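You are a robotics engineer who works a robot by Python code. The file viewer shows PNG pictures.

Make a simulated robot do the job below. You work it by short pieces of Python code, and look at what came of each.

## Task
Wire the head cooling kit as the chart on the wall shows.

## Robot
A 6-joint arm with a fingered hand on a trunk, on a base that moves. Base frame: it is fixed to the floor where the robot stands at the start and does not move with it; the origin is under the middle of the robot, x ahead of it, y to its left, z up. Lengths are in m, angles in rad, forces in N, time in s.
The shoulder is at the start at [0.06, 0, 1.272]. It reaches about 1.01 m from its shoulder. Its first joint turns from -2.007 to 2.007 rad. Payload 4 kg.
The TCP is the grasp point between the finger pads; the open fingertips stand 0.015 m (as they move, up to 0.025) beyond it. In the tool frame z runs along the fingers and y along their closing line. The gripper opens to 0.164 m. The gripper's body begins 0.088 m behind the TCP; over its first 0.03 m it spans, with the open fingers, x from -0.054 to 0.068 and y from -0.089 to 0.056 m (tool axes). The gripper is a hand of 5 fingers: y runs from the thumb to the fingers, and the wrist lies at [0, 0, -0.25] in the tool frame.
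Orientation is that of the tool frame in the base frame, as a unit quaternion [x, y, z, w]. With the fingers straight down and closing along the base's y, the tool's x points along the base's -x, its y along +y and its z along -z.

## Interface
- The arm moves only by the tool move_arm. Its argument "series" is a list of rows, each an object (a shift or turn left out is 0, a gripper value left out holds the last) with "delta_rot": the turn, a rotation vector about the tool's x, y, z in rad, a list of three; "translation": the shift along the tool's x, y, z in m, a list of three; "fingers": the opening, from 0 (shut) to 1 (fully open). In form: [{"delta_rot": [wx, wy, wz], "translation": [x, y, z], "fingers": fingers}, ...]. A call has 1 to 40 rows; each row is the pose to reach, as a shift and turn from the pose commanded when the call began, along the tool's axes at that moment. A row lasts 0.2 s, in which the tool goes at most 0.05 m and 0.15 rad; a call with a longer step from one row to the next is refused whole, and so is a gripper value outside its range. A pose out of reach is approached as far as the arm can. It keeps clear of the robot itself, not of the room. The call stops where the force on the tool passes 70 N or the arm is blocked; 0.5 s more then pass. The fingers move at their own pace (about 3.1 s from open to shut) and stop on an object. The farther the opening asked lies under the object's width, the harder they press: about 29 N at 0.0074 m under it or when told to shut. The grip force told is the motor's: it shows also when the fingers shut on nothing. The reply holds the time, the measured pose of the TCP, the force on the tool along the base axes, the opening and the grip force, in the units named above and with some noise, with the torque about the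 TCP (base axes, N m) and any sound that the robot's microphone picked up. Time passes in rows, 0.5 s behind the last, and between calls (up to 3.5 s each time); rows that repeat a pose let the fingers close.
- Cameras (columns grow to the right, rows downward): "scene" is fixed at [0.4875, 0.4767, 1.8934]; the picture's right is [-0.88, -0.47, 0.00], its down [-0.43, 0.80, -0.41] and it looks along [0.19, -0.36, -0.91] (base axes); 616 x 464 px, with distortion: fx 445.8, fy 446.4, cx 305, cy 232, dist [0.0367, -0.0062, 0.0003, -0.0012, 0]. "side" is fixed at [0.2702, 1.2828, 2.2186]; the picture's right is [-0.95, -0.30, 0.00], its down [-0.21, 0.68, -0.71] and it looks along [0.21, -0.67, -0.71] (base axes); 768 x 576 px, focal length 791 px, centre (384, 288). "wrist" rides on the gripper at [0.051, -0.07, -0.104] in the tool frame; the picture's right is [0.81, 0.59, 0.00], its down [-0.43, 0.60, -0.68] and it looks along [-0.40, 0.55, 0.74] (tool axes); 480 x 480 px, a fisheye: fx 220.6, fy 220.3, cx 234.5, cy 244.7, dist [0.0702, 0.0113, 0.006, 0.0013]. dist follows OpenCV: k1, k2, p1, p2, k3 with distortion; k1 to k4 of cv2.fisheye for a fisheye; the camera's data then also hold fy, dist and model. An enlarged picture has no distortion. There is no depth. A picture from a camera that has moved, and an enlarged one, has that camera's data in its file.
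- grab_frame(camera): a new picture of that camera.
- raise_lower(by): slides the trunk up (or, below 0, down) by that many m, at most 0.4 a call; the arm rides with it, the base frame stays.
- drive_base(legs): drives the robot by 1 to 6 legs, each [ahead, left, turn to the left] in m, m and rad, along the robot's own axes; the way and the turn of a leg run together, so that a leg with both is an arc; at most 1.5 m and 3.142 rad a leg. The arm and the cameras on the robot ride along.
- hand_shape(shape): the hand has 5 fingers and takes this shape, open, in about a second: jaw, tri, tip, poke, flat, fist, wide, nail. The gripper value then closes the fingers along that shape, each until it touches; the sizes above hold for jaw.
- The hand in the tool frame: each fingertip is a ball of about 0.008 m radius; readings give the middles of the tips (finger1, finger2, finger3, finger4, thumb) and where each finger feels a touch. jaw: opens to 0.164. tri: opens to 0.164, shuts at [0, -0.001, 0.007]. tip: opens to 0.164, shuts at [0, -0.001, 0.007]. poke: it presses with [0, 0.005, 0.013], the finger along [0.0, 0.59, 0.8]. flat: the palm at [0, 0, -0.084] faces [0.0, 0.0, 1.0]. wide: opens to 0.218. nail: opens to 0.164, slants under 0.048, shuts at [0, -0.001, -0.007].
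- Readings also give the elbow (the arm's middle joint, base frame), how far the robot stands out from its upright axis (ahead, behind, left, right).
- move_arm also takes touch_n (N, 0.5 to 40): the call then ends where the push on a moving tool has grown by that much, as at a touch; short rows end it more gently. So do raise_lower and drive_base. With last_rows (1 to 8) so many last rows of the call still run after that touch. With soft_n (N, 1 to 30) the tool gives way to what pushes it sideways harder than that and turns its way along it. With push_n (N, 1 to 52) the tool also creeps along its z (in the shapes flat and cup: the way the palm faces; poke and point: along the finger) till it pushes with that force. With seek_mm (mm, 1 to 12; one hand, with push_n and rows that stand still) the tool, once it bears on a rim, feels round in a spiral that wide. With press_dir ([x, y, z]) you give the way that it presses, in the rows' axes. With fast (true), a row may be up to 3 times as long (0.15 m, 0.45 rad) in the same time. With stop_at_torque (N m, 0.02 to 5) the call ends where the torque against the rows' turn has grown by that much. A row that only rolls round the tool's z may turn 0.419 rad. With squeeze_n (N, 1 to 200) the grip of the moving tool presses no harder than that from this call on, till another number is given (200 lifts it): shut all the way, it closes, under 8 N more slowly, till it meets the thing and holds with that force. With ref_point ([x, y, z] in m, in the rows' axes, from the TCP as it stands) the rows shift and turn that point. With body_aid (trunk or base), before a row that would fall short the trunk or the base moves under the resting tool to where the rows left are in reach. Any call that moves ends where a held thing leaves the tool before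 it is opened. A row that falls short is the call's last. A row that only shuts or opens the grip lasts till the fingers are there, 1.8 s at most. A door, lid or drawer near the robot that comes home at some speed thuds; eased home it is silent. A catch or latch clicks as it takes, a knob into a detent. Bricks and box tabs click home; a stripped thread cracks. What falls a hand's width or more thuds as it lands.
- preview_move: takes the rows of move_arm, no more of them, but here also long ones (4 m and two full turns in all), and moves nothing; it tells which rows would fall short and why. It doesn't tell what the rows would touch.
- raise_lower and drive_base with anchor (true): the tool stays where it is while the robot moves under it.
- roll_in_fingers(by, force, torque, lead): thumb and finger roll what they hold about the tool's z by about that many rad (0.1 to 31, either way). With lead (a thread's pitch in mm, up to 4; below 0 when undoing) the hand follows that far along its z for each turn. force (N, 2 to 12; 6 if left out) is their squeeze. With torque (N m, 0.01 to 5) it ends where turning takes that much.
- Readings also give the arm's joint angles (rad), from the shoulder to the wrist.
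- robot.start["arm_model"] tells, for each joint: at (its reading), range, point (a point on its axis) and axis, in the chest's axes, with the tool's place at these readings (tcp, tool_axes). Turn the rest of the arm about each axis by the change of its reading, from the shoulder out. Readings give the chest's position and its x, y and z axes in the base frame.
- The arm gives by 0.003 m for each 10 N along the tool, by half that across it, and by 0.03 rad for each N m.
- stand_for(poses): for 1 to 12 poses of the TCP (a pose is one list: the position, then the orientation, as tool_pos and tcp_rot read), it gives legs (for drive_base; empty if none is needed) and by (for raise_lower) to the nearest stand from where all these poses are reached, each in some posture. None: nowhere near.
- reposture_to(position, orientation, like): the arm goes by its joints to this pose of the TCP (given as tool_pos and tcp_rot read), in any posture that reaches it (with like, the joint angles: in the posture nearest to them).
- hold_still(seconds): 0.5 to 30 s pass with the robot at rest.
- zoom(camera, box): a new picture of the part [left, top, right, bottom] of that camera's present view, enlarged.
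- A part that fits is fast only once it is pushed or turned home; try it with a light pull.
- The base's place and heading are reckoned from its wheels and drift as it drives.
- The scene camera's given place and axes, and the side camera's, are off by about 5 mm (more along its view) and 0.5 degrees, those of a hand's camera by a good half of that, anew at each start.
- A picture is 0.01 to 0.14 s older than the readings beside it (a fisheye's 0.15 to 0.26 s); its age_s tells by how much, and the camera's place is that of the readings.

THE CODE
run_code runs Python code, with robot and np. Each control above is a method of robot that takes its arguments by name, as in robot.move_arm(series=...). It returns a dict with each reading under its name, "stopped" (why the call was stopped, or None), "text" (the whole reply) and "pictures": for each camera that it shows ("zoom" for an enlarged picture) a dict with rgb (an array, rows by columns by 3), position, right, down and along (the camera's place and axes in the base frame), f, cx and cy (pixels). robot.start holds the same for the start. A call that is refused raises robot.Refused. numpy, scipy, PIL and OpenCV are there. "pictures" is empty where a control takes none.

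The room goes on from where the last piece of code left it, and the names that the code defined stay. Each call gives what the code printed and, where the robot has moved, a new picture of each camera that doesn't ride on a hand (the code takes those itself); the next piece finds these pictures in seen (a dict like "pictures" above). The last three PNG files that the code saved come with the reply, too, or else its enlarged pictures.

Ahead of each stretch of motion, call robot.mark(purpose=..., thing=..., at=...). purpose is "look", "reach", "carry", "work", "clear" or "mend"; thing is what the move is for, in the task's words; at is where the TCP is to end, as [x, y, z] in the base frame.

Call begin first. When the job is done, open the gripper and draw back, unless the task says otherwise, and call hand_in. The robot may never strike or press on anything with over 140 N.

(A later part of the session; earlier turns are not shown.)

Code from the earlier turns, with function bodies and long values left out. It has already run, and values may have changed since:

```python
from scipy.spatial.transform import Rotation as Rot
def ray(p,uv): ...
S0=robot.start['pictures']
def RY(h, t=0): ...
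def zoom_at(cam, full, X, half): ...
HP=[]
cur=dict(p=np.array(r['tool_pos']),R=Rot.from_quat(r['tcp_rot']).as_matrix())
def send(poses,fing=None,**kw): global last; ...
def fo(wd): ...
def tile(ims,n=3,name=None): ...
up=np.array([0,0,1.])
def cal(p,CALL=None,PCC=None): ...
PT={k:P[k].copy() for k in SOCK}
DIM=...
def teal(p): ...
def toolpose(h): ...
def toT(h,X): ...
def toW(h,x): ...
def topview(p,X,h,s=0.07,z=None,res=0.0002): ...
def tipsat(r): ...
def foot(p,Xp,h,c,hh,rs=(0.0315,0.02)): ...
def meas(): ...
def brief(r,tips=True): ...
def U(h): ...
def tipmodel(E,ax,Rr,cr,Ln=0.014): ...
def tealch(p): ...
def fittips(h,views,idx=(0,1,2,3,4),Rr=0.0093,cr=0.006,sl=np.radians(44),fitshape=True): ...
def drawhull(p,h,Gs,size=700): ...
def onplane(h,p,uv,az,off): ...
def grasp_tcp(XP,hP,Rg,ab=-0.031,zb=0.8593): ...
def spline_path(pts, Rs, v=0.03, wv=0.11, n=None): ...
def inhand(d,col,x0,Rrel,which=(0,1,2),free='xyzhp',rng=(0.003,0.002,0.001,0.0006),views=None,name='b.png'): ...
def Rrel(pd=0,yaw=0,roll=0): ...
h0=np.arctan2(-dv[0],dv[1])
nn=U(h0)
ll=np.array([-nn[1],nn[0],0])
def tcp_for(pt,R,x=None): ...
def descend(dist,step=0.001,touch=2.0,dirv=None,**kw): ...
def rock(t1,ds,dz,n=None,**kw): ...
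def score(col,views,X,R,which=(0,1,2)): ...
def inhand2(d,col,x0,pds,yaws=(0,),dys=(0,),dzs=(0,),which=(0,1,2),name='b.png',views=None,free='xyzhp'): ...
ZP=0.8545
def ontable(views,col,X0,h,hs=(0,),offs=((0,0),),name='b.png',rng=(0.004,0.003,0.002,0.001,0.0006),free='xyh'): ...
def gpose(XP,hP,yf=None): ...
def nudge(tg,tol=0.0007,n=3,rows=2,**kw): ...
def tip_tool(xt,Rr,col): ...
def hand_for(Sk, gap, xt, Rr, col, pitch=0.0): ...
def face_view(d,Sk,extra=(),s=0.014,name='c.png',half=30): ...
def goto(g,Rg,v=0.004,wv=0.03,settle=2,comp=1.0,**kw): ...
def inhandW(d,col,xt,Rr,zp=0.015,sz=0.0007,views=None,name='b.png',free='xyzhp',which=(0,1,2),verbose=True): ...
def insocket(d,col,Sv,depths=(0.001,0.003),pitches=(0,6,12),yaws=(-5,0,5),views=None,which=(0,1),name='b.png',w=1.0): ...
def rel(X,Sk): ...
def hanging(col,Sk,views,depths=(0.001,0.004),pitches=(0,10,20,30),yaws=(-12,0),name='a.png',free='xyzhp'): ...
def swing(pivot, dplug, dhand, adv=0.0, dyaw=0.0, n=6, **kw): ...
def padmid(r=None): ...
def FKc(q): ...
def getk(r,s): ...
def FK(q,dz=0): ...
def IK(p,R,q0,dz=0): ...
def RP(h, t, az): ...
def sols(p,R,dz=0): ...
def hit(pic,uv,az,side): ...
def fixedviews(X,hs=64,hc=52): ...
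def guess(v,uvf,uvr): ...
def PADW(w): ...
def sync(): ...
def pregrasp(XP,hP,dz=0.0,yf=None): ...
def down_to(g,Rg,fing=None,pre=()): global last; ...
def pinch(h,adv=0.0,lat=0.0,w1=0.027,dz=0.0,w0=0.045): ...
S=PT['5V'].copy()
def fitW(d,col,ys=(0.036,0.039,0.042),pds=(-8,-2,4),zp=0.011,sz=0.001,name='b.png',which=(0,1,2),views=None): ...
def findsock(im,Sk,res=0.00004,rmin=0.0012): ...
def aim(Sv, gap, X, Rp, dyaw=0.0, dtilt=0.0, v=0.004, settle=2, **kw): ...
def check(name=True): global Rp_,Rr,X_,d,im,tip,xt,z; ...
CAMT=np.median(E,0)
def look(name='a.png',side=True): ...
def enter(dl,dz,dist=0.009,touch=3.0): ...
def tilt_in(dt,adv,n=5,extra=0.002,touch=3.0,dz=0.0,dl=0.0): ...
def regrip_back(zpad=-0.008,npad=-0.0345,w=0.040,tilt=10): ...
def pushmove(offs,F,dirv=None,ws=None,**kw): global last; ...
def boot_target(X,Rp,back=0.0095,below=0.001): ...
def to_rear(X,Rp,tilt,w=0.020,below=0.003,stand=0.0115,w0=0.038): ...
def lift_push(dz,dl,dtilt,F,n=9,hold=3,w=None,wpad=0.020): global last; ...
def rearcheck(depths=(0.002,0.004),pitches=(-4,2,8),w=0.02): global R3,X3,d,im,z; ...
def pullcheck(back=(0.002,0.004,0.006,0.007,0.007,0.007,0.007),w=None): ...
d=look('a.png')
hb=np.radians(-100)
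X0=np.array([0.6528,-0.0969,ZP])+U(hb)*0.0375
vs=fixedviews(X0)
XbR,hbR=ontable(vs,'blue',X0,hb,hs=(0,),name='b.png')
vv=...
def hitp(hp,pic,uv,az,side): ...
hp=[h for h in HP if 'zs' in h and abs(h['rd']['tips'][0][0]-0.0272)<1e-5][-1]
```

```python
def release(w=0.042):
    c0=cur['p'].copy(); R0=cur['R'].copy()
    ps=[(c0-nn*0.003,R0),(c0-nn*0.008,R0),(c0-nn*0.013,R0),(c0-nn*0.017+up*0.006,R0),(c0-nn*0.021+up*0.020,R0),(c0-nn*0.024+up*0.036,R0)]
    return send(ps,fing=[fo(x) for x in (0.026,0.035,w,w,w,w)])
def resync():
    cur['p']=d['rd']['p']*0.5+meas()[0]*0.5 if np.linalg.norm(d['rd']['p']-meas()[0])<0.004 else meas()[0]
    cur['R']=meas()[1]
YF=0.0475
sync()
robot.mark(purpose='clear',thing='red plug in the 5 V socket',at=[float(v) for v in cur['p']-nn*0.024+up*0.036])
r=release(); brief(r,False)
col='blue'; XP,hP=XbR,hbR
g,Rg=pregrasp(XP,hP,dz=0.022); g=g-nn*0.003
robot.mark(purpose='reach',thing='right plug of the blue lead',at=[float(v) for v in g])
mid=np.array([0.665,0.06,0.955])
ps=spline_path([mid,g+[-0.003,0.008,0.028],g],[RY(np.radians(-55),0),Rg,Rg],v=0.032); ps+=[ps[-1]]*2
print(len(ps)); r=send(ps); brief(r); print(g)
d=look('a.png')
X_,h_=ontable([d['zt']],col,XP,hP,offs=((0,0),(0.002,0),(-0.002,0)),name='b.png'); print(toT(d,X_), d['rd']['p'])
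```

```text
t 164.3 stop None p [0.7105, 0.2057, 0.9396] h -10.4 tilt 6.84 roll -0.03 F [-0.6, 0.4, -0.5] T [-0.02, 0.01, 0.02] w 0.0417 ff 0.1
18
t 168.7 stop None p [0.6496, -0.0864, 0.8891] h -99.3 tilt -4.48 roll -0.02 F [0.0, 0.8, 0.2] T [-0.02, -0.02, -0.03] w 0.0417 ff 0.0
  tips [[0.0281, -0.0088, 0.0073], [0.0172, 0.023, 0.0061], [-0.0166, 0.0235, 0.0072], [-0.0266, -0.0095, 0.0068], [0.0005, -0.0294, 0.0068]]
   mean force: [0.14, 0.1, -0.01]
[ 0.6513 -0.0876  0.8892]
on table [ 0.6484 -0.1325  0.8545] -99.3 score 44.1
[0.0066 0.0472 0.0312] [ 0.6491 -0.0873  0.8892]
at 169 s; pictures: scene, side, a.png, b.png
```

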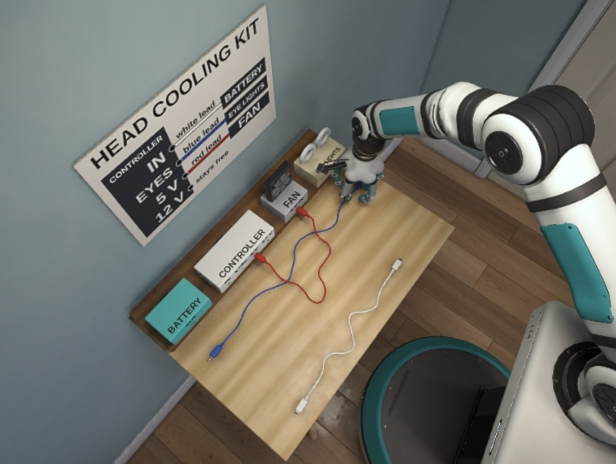

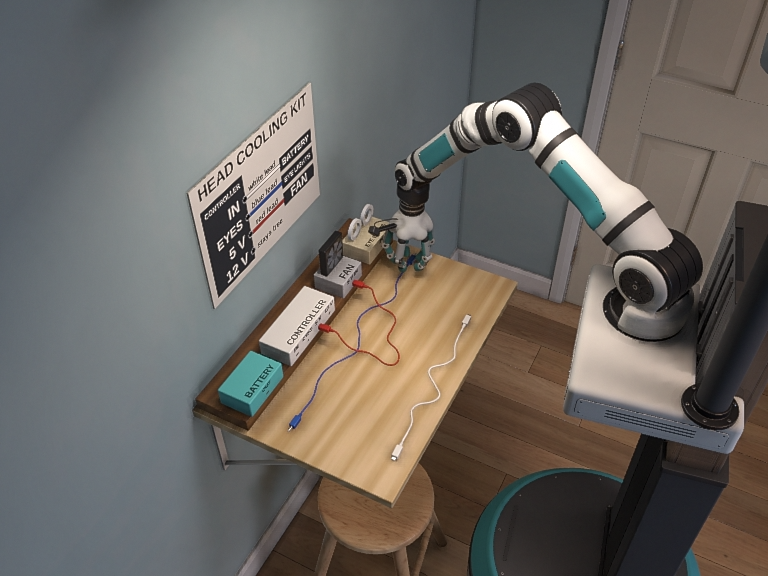

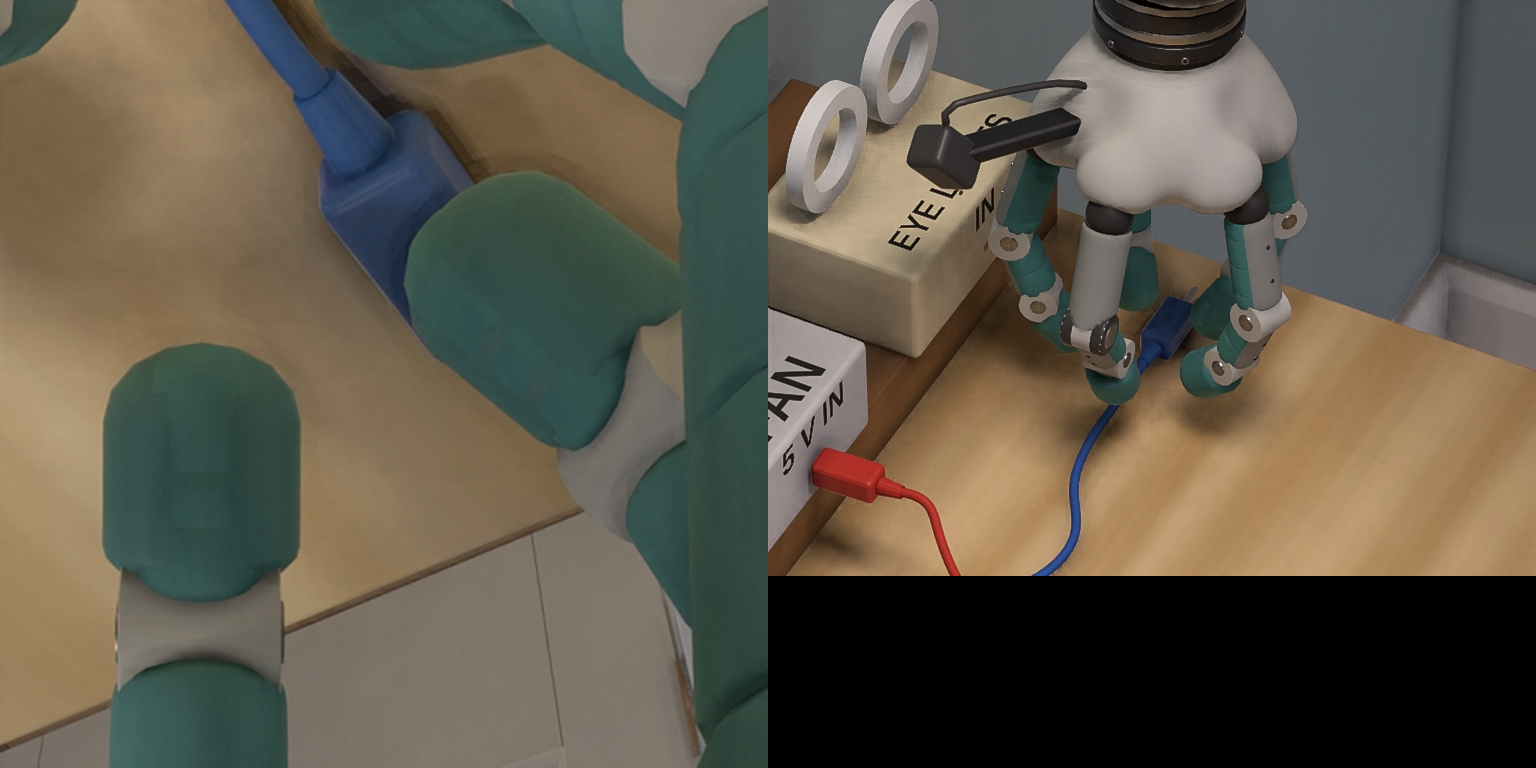

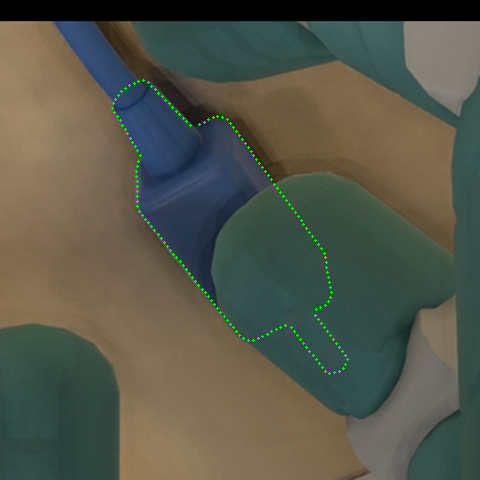

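```python
def down_to(g,Rg,touch=1.8):
    dp=g-d['rd']['p']; tg=cur['p']+dp+up*0.003; c0=cur['p'].copy()
    dh=dp.copy(); dh[2]=0
    Q=Rot.from_rotvec(Rot.from_matrix(Rg@d['rd']['R'].T).as_rotvec()*[0,0,1]).as_matrix(); R1=Q@cur['R']
    ps=[(c0+dh*a+up*(tg[2]-c0[2])*b,R1) for a,b in ((0.6,0.15),(1,0.4),(1,0.65),(1,0.87),(1,1))]
    ps+=[(tg-up*0.001*i,R1) for i in range(1,8)]
    r=send(ps,touch_n=touch)
    return r
XP,hP=X_,h_
g,Rg=pregrasp(XP,hP); g=g-nn*0.0007
robot.mark(purpose='reach',thing='right plug of the blue lead',at=[float(v) for v in g])
r=down_to(g,Rg); brief(r); print(g)
d=look('a.png')
X_,h_=ontable([d['zt']],col,XP,hP,offs=((0,0),(0.002,0),(-0.002,0)),name='b.png'); print('in tool',toT(d,X_),'rear',toT(d,X_-U(h_)*0.0272), d['rd']['p'])
```

```text
t 171.2 stop stopped in row 10: the force on the tool changed by as much as was asked; the commanded pose now lies on the row's line, as far along as the tool got p [0.6559, -0.0878, 0.8675] h -99.3 tilt -4.48 roll -0.02 F [0.8, -0.4, 1.9] T [-0.05, 0.04, -0.02] w 0.0417 ff 0.1
  tips [[0.0281, -0.0088, 0.0073], [0.0172, 0.023, 0.0061], [-0.0166, 0.0235, 0.0072], [-0.0266, -0.0095, 0.0068], [0.0005, -0.0294, 0.0068]]
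   touch: [-, -, [-0.0132, 0.0253, 0.0159], -, -]
   stopped in row 10: the force on the tool changed by as much as was asked; the commanded pose now lies on the row's line, as far along as the tool got
[ 0.6553 -0.0863  0.8672]
on table [ 0.6478 -0.1329  0.8545] -99.7 score 58.6
in tool [0.0009 0.0471 0.0086] rear [0.0011 0.02   0.0107] [ 0.6543 -0.0871  0.8667]
at 171 s; pictures: scene, side, a.png, b.png
```

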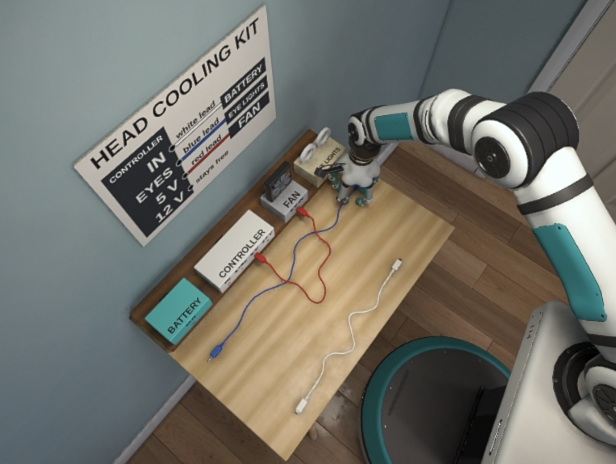

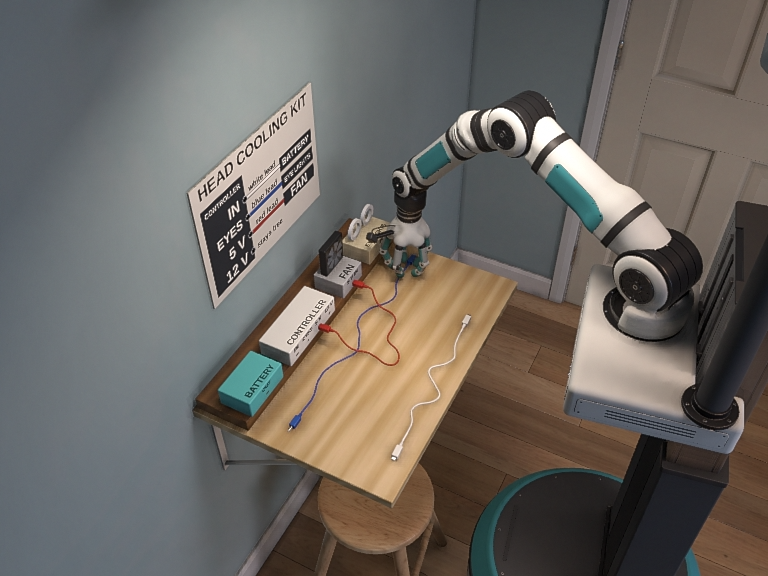

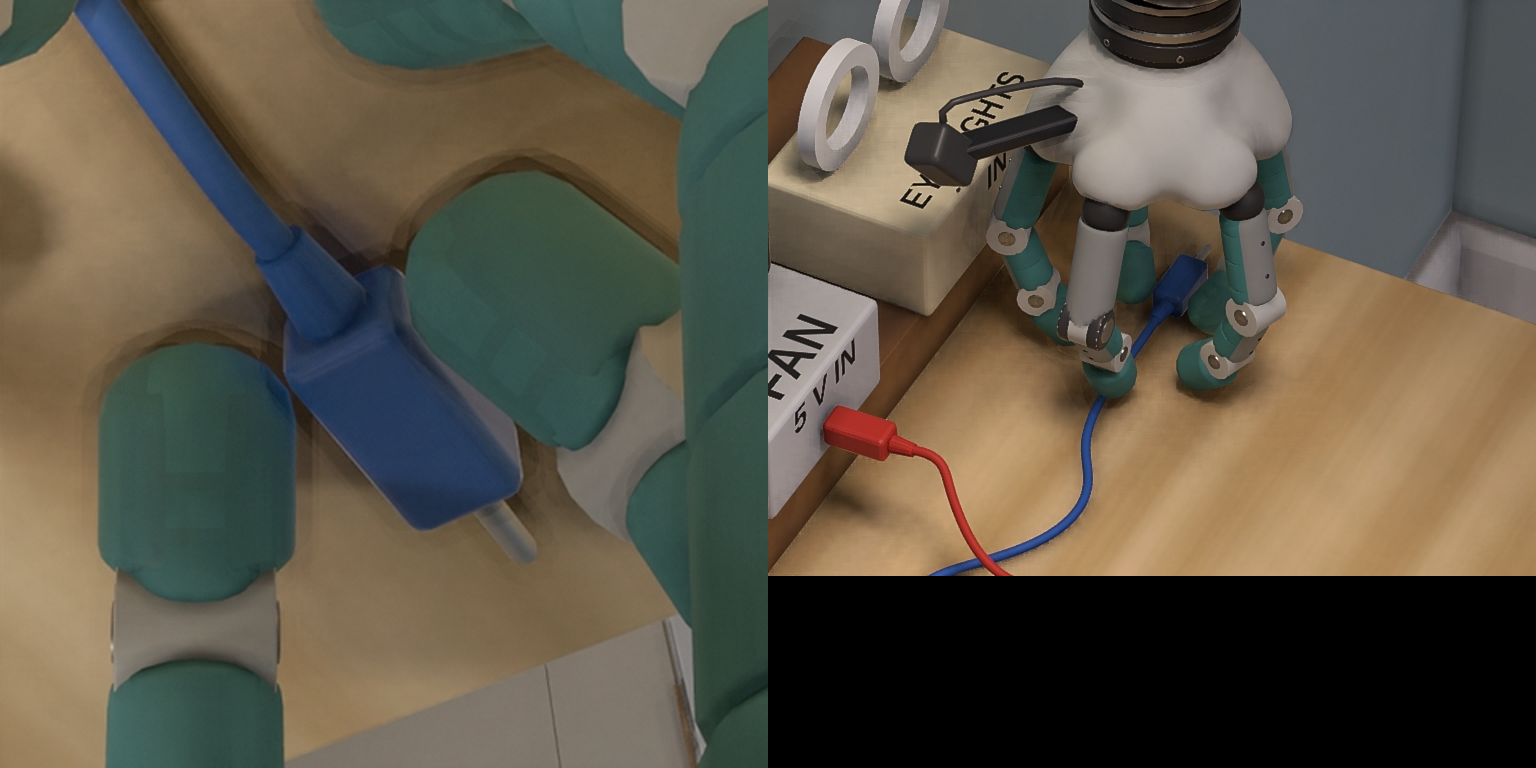

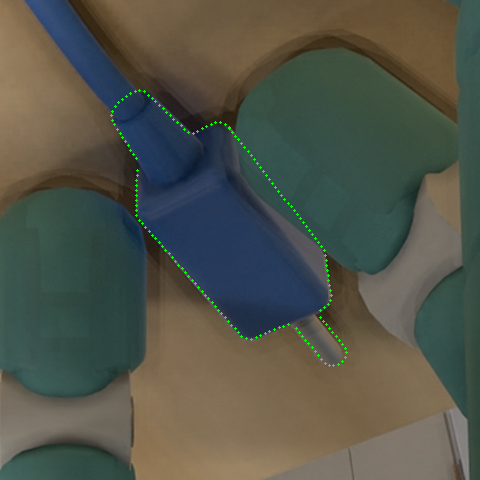

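```python
def pinch(h,adv=0.0,lat=0.0,w1=0.027,dz=0.0,w0=0.042):
    c0=cur['p'].copy(); R0=cur['R'].copy(); o=U(h)*adv+np.cross(up,U(h))*lat
    ws=[w0-0.004,(w0-0.004+w1)/2,w1,w1]
    return send([(c0+o+up*dz,R0) for s in ws],fing=[fo(w) for w in ws])
robot.mark(purpose='reach',thing='right plug of the blue lead',at=[float(v) for v in meas()[0]])
r=pinch(hP); brief(r)
d=look('a.png')
X_,h_=ontable([d['zt']],col,X_,h_,offs=((0,0),(0.0008,0.005)),name=None); print('in tool',toT(d,X_))
xt,Rr,X_,Rp_=inhand2(d,col,toT(d,X_),pds=(-4.5,),which=(0,1,2))
```

```text
t 173.7 stop None p [0.6564, -0.0875, 0.8675] h -99.3 tilt -4.48 roll -0.02 F [-0.4, -0.6, -0.3] T [-0.02, 0.0, -0.02] w 0.0262 ff 0.1
  tips [[0.0201, -0.0061, 0.007], [0.0115, 0.0175, 0.0074], [-0.0123, 0.0171, 0.0068], [-0.0202, -0.0073, 0.0071], [0.0002, -0.0214, 0.0056]]
   mean force: [0.09, 0.05, 0.23]
on table [ 0.6464 -0.1366  0.8545] -99.8 score 37.6
in tool [-0.0002  0.0513  0.0082]
 score 54.5 in tool [-0.0007  0.0521  0.009 ] yaw -0.8 pitch down -4.5 | world [ 0.6458 -0.1373  0.8537] [-100.1    0.1    0.1]
at 174 s; pictures: scene, side, a.png, b.png
```

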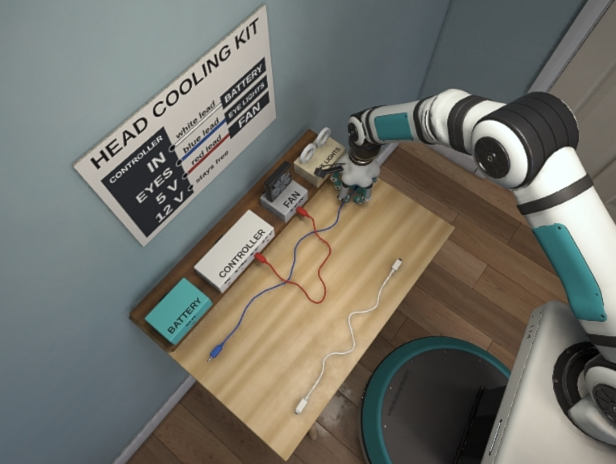

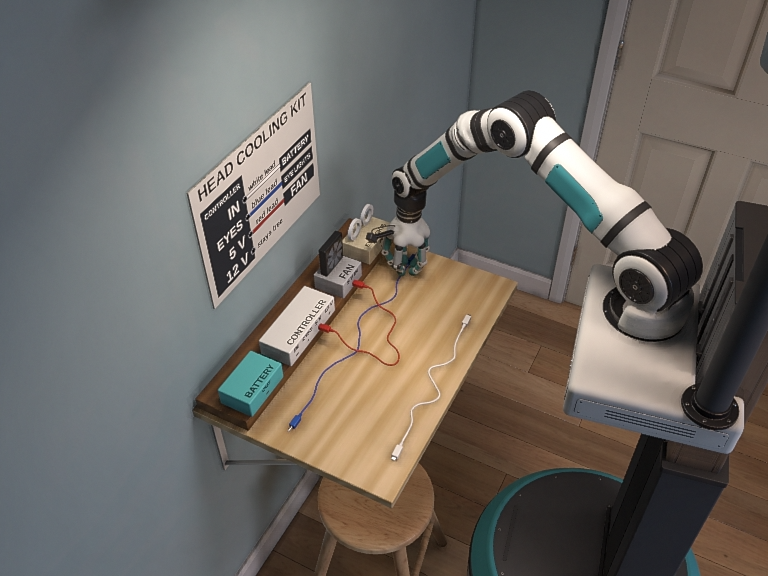

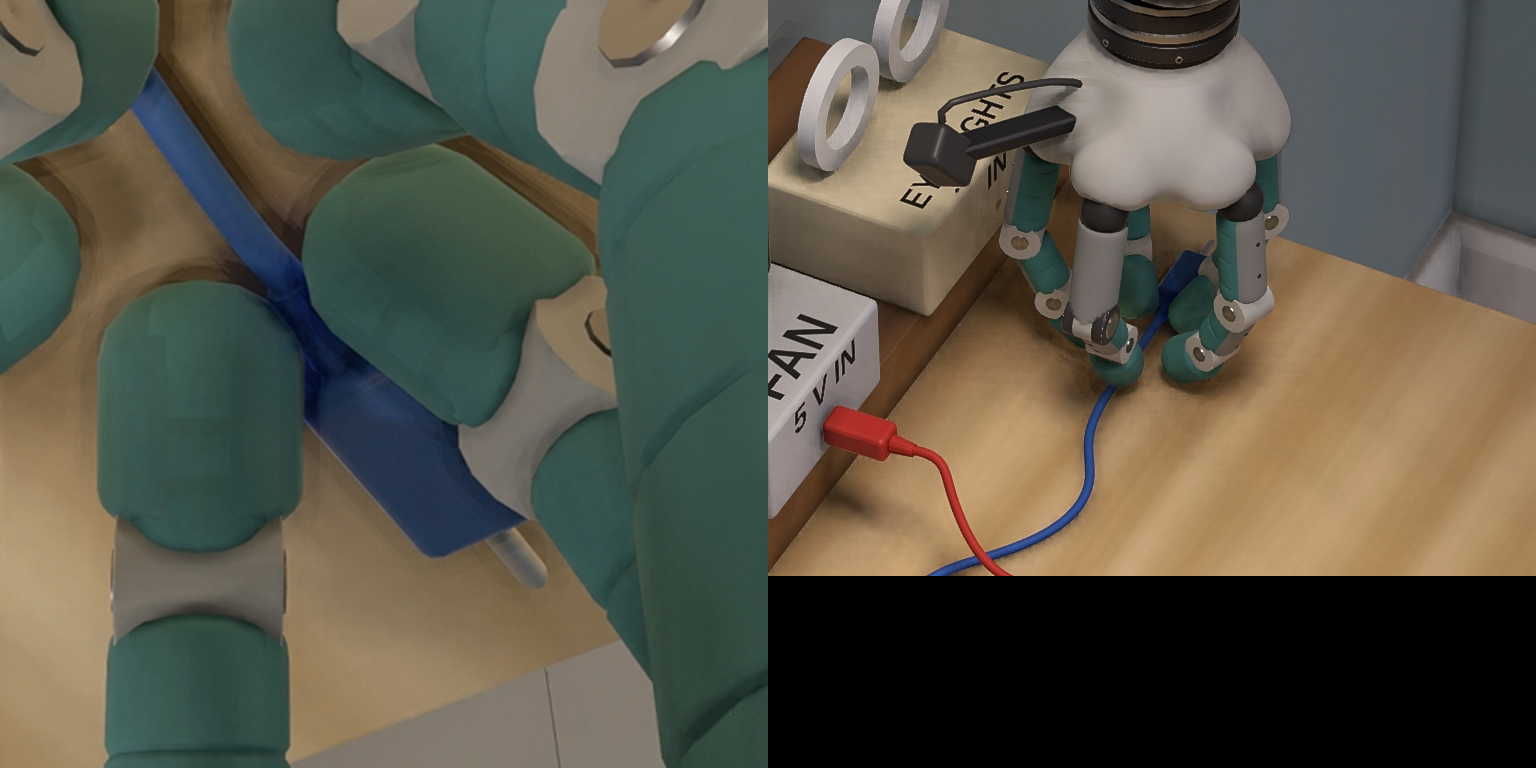

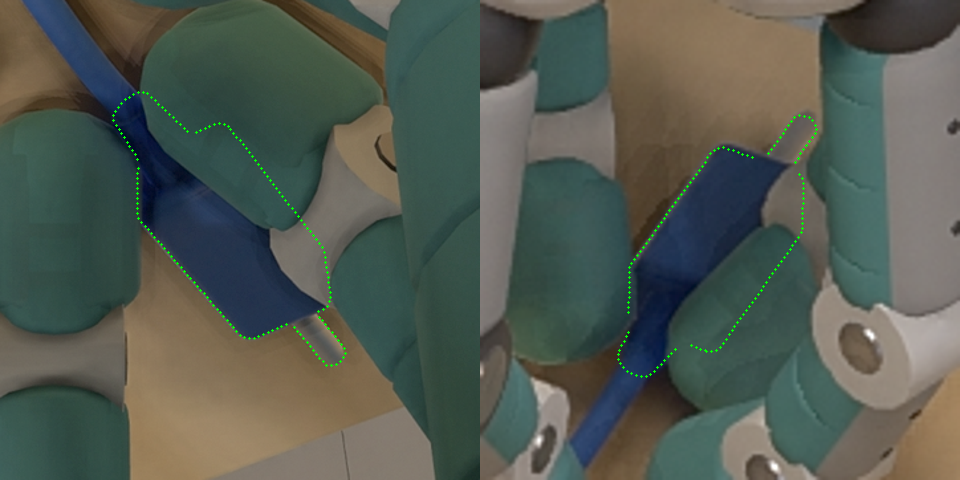

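```python
YF=0.0452
y0=0.0517
c0=cur['p'].copy(); R0=cur['R'].copy(); o=U(hP)*(y0-YF)
robot.mark(purpose='mend',thing='right plug of the blue lead',at=[float(v) for v in meas()[0]+o])
r=send([(c0+o*s+up*z_,R0) for s,z_ in ((0,0.0005),(0.2,0.001),(0.7,0.001),(1,0),(1,-0.0003),(1,-0.0003))],fing=[fo(w) for w in (0.036,0.042,0.042,0.042,0.042,0.042)]); brief(r)
d=look('a.png')
X_,h_=ontable([d['zt']],col,X_,hP,offs=((0,0),(0.0005,0.003),(-0.0005,-0.003)),name='b.png'); print('in tool',toT(d,X_),'rear',toT(d,X_-U(h_)*0.0272), d['rd']['p'])
```

```text
t 175.2 stop None p [0.6535, -0.0947, 0.8684] h -99.3 tilt -4.48 roll -0.02 F [0.3, 0.2, 0.2] T [-0.02, 0.01, 0.01] w 0.0413 ff 0.0
  tips [[0.0282, -0.0085, 0.0073], [0.017, 0.0233, 0.0075], [-0.017, 0.0228, 0.0071], [-0.0276, -0.0091, 0.0072], [0.0, -0.029, 0.006]]
on table [ 0.6473 -0.1364  0.8545] -98.9 score 58.3
in tool [-0.0003  0.0448  0.0113] rear [-0.0005  0.0177  0.0134] [ 0.6547 -0.0932  0.8692]
at 175 s; pictures: scene, side, a.png, b.png
```

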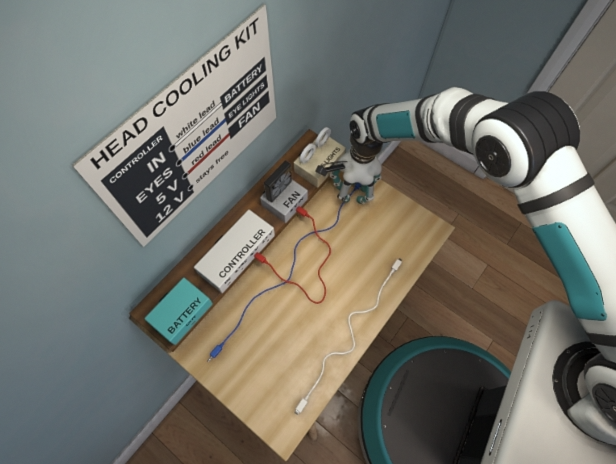

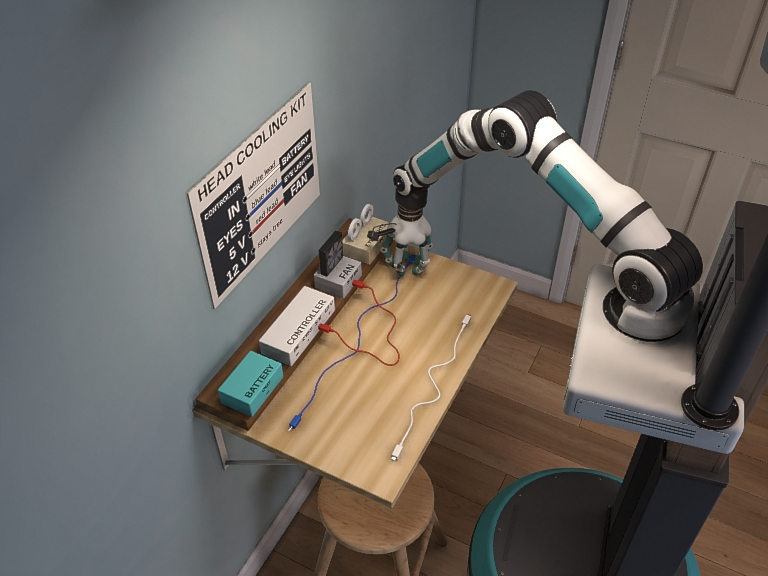

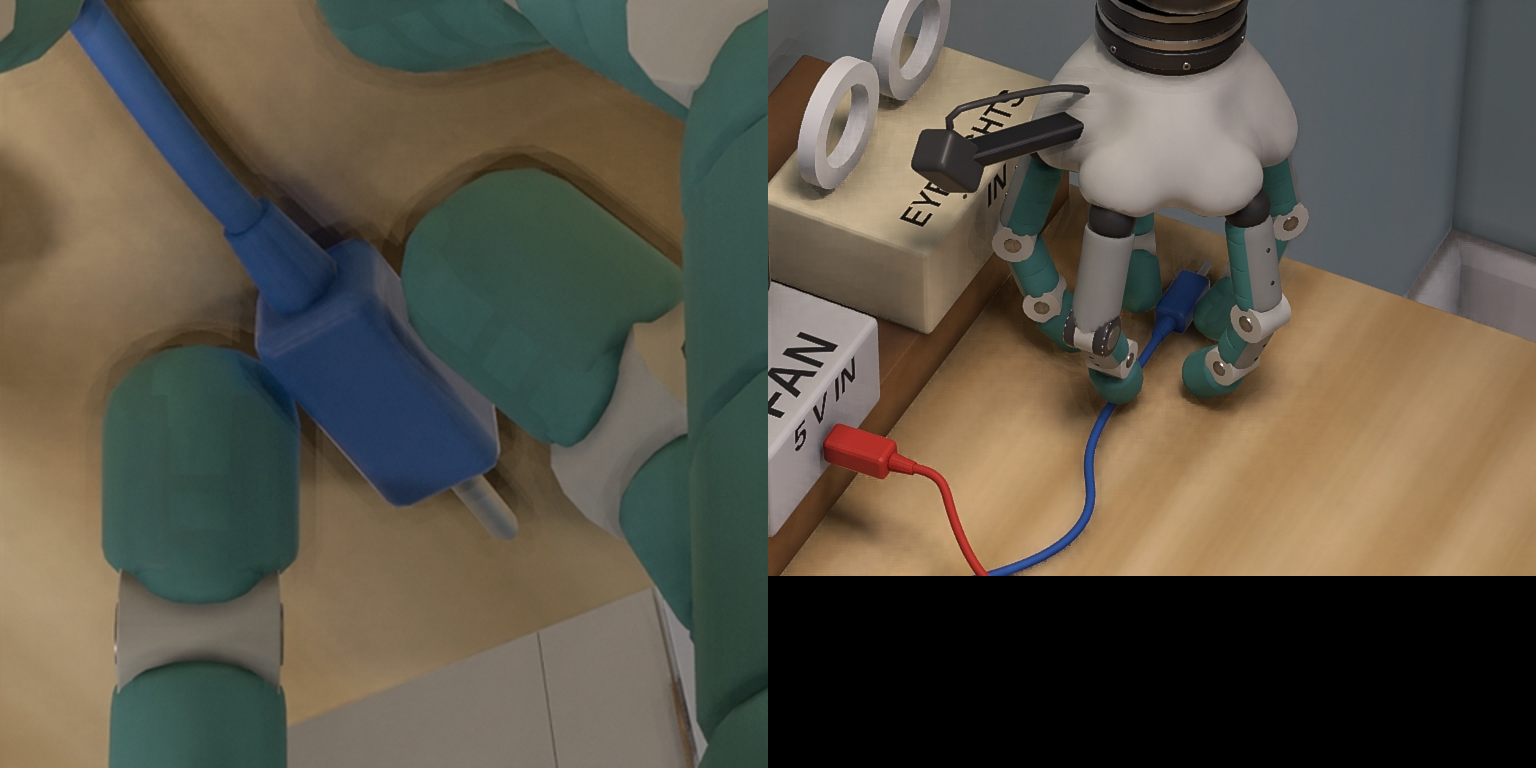

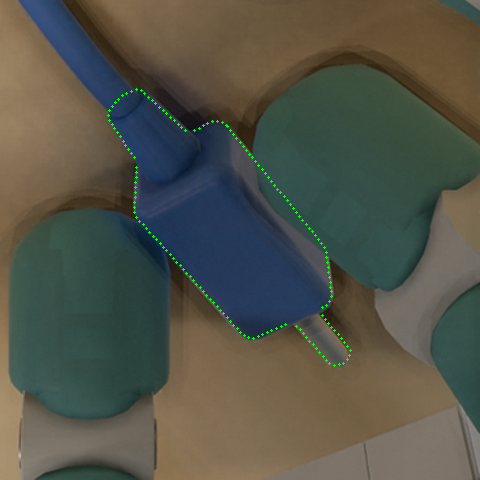

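```python
def pinch(h,adv=0.0,lat=0.0,w1=0.027,dz=0.0,w0=0.042):
    c0=cur['p'].copy(); R0=cur['R'].copy(); o=U(h)*adv+np.cross(up,U(h))*lat
    ws=[w0,w0-0.004,(w0-0.004+w1)/2,w1,w1]
    return send([(c0+o+up*dz,R0) for s in ws],fing=[fo(w) for w in ws])
r=pinch(hP,dz=-0.0017); brief(r)
d=look('a.png')
X_,h_=ontable([d['zt']],col,X_,h_,offs=((0,0),(0.0008,0.005)),name=None); print('in tool',toT(d,X_))
xt,Rr,X_,Rp_=inhand2(d,col,toT(d,X_),pds=(-4.5,),which=(0,1,2))
```

```text
t 177.5 stop None p [0.655, -0.0924, 0.868] h -99.3 tilt -4.48 roll -0.02 F [-0.3, 0.6, 3.9] T [0.01, 0.05, 0.02] w 0.0269 ff 0.0
  tips [[0.0198, -0.0076, 0.0065], [0.0142, 0.0194, 0.0069], [-0.0149, 0.018, 0.0062], [-0.0197, -0.0066, 0.0064], [0.0008, -0.0226, 0.0074]]
   mean force: [-0.04, 0.09, 0.56]
   touch: [-, [0.0081, 0.0206, 0.0116], [-0.0093, 0.0188, 0.0136], -, -]
on table [ 0.6483 -0.1305  0.8545] -99.7 score 51.7
in tool [-0.0007  0.0391  0.0116]
 score 84.2 in tool [-0.0007  0.0397  0.0111] yaw 0.5 pitch down -7.6 | world [ 0.6482 -0.1311  0.855 ] [-98.7   3.2  -0. ]
at 178 s; pictures: scene, side, a.png, b.png
```

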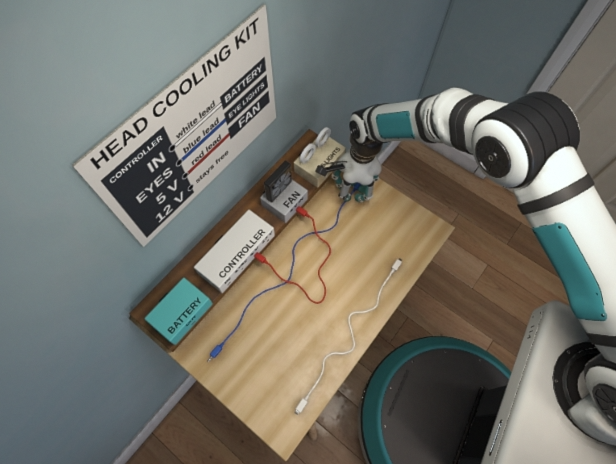

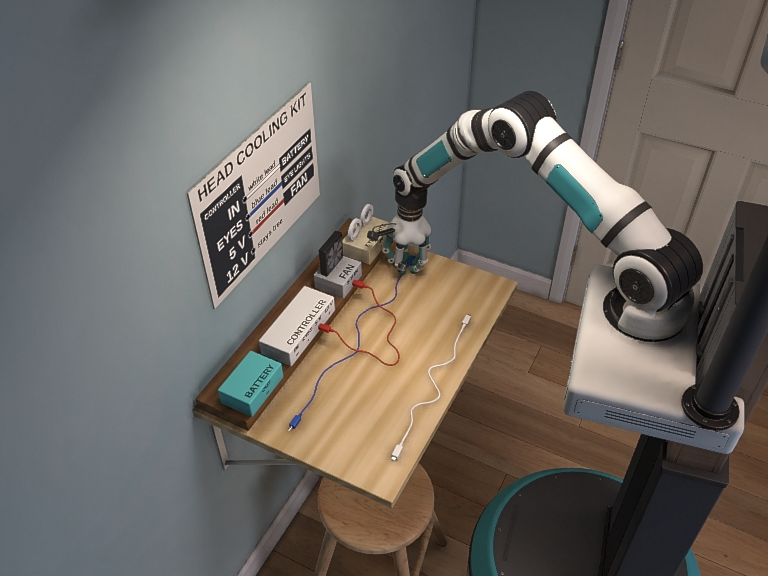

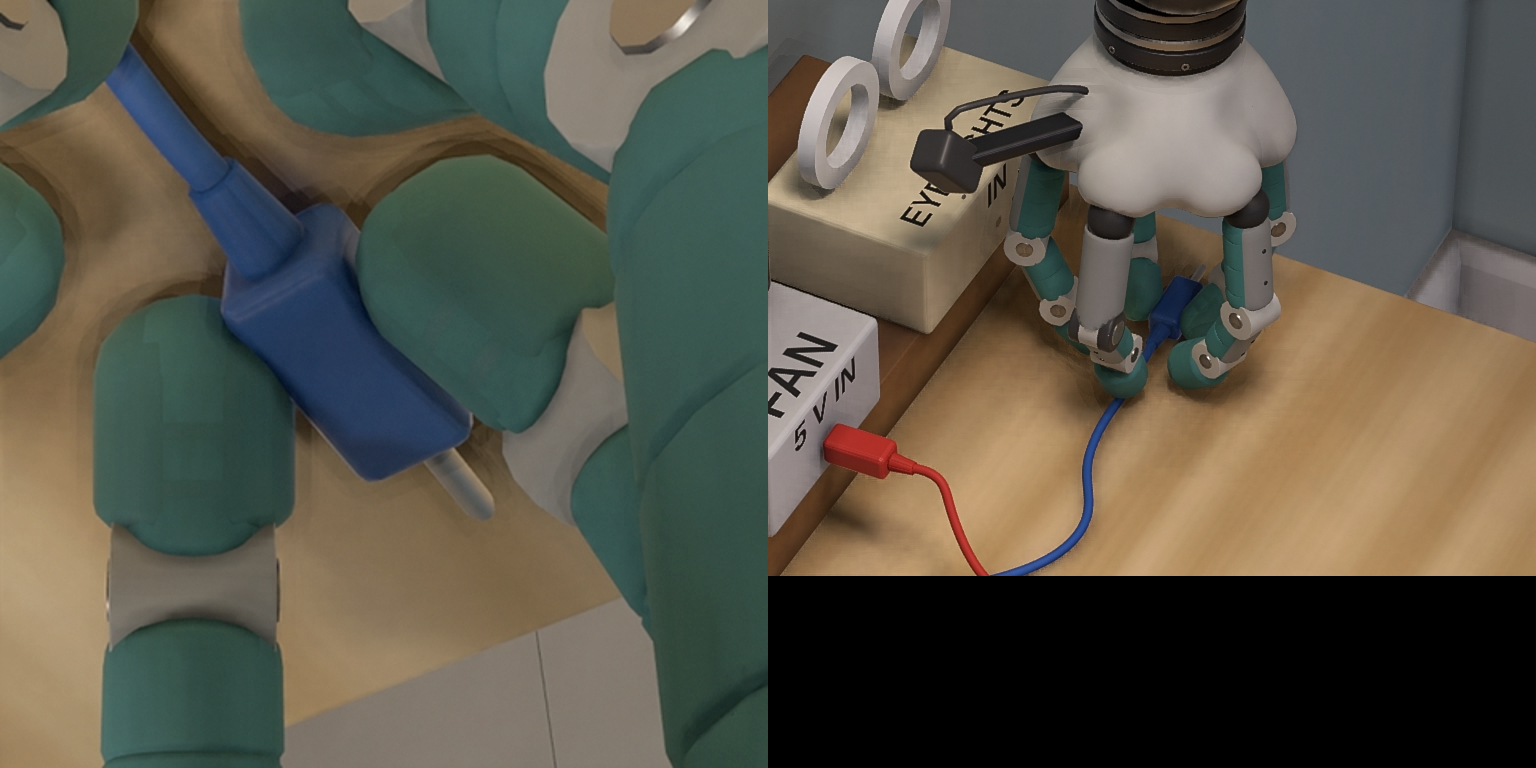

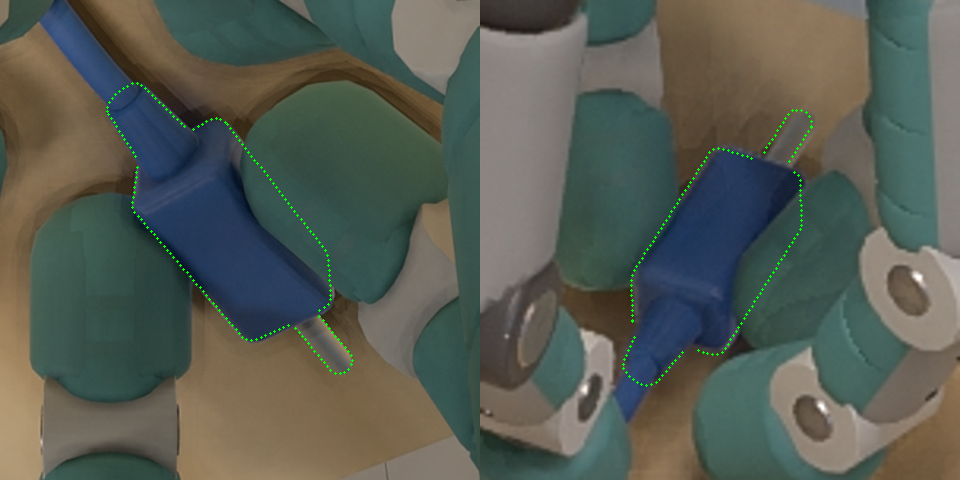

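```python
S=PT['eye'].copy()
xt=xt+[0,-0.002,-0.0005]
g,Rg=hand_for(S,0.006,xt,Rr,col,pitch=np.radians(7))
print(g, np.degrees(np.arcsin(Rg[2,1])))
resync(); c0=cur['p'].copy()
robot.mark(purpose='carry',thing='blue plug to the EYE LIGHTS socket',at=[float(v) for v in g])
pts=[c0+up*0.018-nn*0.003, g-nn*0.02+up*0.0+ll*0.004, g-nn*0.01, g]
Rs=[cur['R'],RY(np.radians(-55),np.radians(-2.5)),RY(h0-np.radians(6),np.radians(-0.6)),Rg]
ps=spline_path(pts,Rs,v=0.012,wv=0.1); ps+=[ps[-1]]*2; print(len(ps))
r=send(ps); brief(r)
d=look('a.png')
xt,Rr,X_,Rp_=fitW(d,col,ys=(0.036,0.039),pds=(-8,-4),zp=0.0128)
tip=X_+Rp_[:,0]*DIM[col]['pin']
z,im=face_view(d,S,extra=[tip]); Sv=findsock(im,S); print('camera-readings',rel(d['rd']['p'],d['rd0']['p']))
```

```text
[ 0.6666 -0.093   0.9048] -0.572174972977854
19
t 181.7 stop None p [0.6651, -0.0928, 0.9024] h -10.55 tilt -0.82 roll 0.09 F [0.6, 1.1, 0.9] T [-0.01, 0.06, 0.0] w 0.0272 ff 0.1
  tips [[0.0198, -0.0076, 0.0065], [0.0133, 0.0175, 0.0072], [-0.013, 0.0182, 0.0063], [-0.0197, -0.0066, 0.0064], [0.0001, -0.0214, 0.0074]]
   mean force: [0.15, -0.15, -0.32]
   touch: [-, [0.0073, 0.0187, 0.007], [-0.0069, 0.0166, 0.0067], -, -]
 score 55.3 in tool [0.0006 0.0362 0.007 ] yaw -0.4 pitch down -6.0 | world hpr [-10.8   5.2   0.1] tip [-0.0092  0.0014  0.0005]
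 score 55.3 in tool [0.0006 0.0362 0.007 ] yaw -0.4 pitch down -5.9 | world hpr [-10.8   5.2   0.1] tip [-0.0092  0.0014  0.0004]
 score 55.4 in tool [0.0006 0.0362 0.007 ] yaw -0.4 pitch down -5.9 | world hpr [-10.8   5.1   0.1] tip [-0.0092  0.0014  0.0004]
socket seen at [-0.      0.002   0.0007] size 0.0045 0.0043
camera-readings [-0.0003  0.0001 -0.0002]
at 182 s; pictures: scene, side, a.png, b.png, c.png
```

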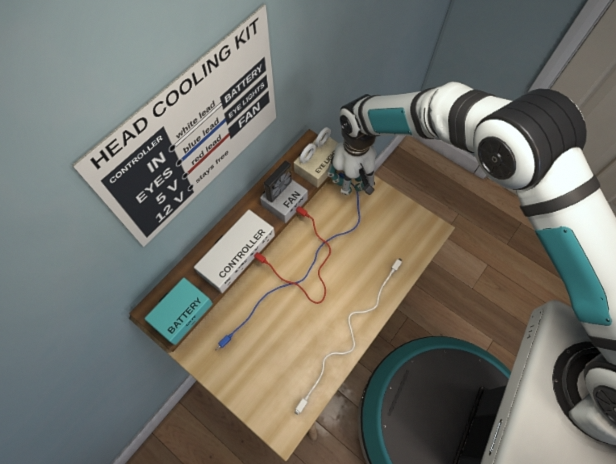

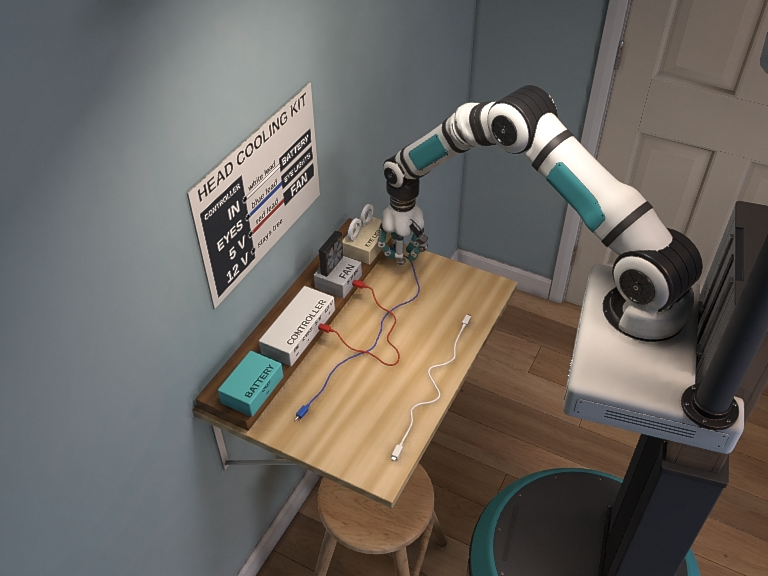

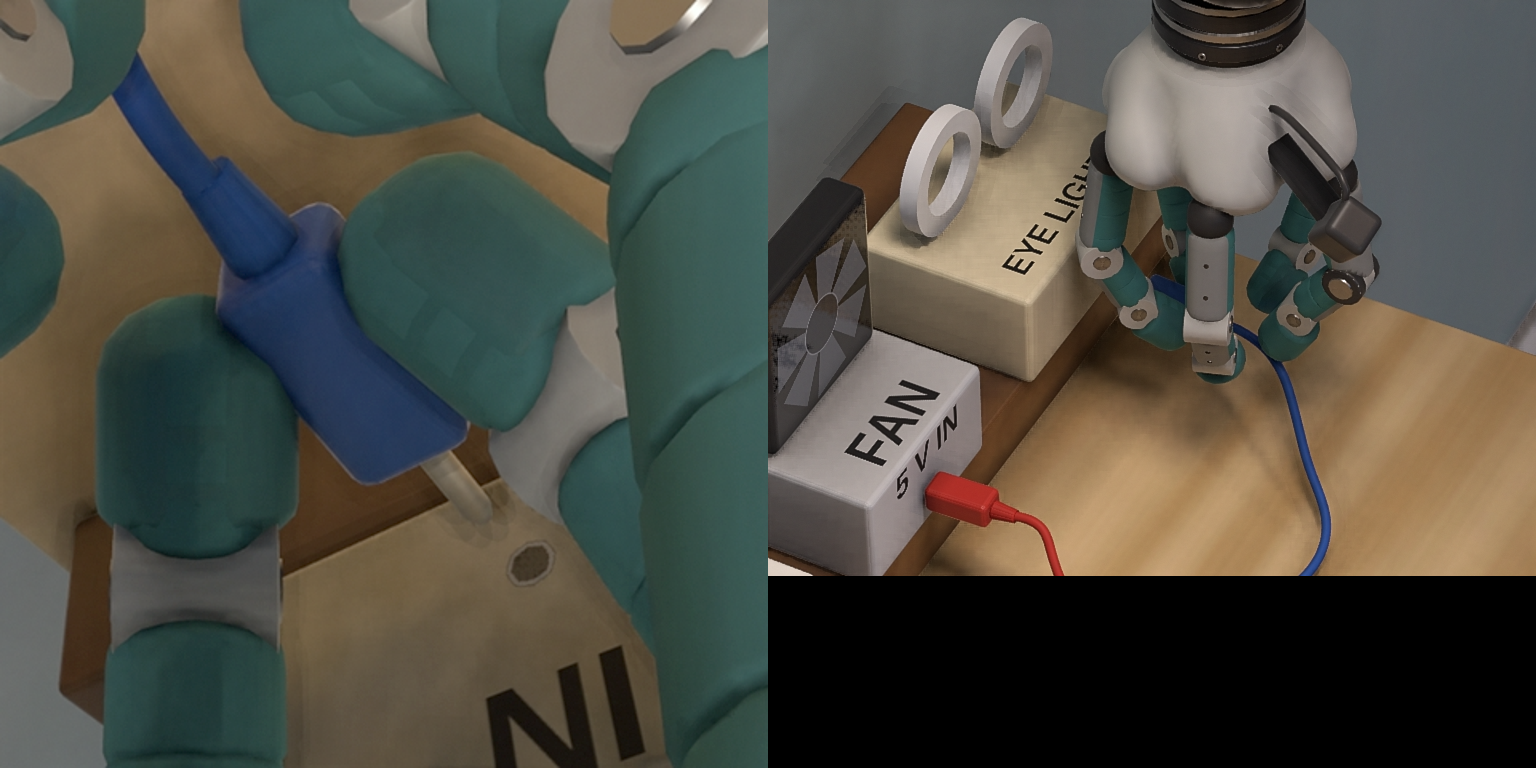

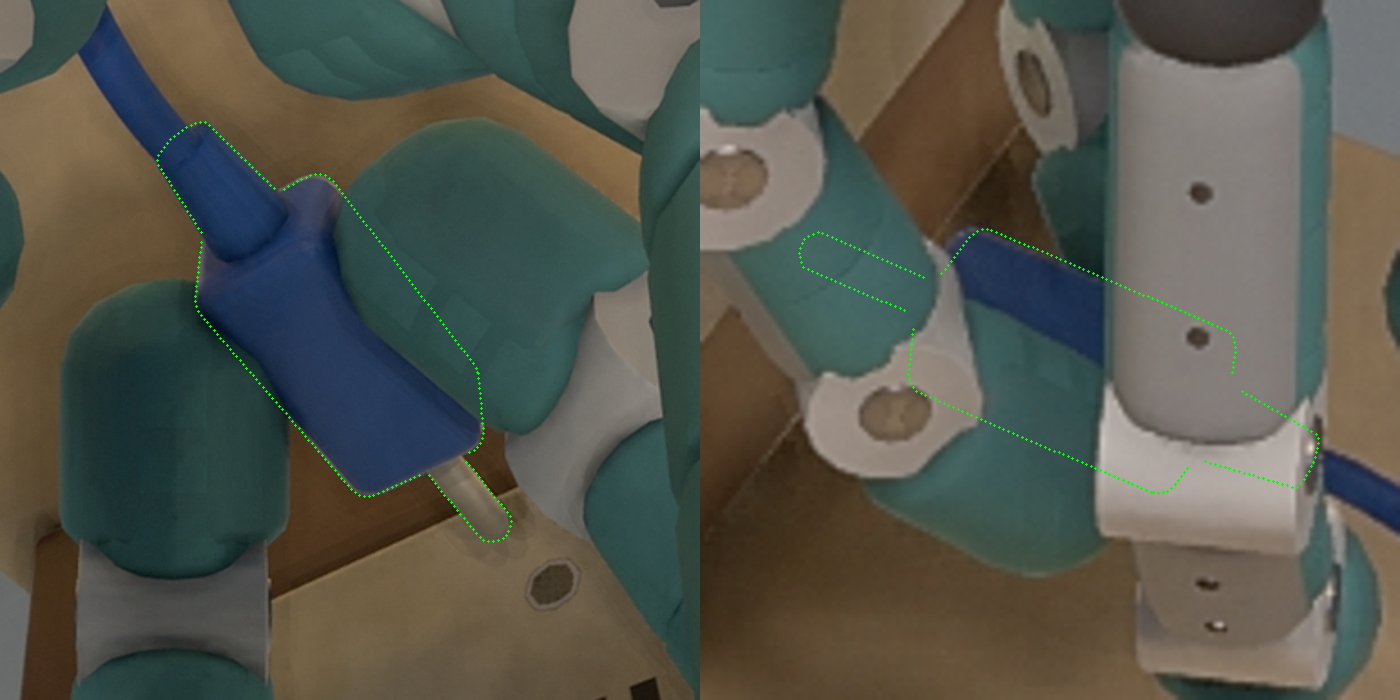

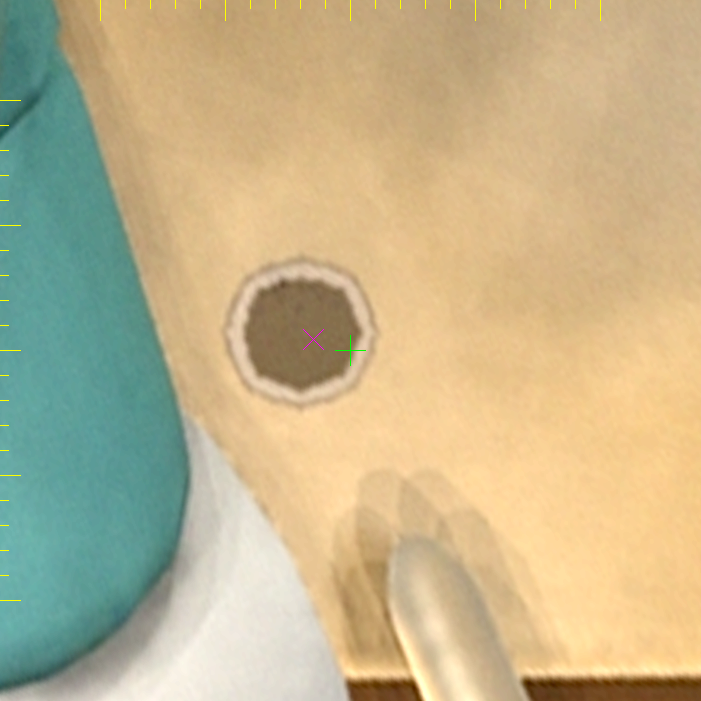

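```python
dprev=[h for h in HP[:-1] if 'zt' in h][-1]
print(dprev['rd']['p'],dprev['rd0']['p'])
a=fitW(dprev,col,ys=(0.036,0.039),pds=(-8,),zp=0.0128,name=None)
def alongray(xt,dz):
    v=np.array(xt)-CAMT; return np.array(xt)+v/v[2]*dz
for dz in (0,0.001,0.002,0.003,0.004):
    x2=alongray(xt,dz); t_=toW(d,tip_tool(x2,Rr,col)); print(x2,rel(t_,Sv))
```

```text
[ 0.6551 -0.093   0.869 ] [ 0.655  -0.0924  0.868 ]
 score 62.6 in tool [0.0006 0.0374 0.0085] yaw -0.4 pitch down -5.7 | world hpr [-99.6   1.4  -0. ] tip [-0.0674 -0.0517 -0.0375]
 score 62.9 in tool [0.0001 0.0382 0.0095] yaw 0.0 pitch down -6.9 | world hpr [-99.2   2.6  -0. ] tip [-0.0678 -0.0524 -0.0383]
[0.0006 0.0362 0.007 ] [-0.0092 -0.0005 -0.0003]
[0.0002 0.0372 0.008 ] [-0.0082 -0.001  -0.0013]
[-0.0003  0.0382  0.009 ] [-0.0073 -0.0014 -0.0023]
[-0.0007  0.0391  0.01  ] [-0.0063 -0.0019 -0.0033]
[-0.0012  0.0401  0.011 ] [-0.0054 -0.0024 -0.0043]
at 182 s; pictures: none, as the robot has not moved
```

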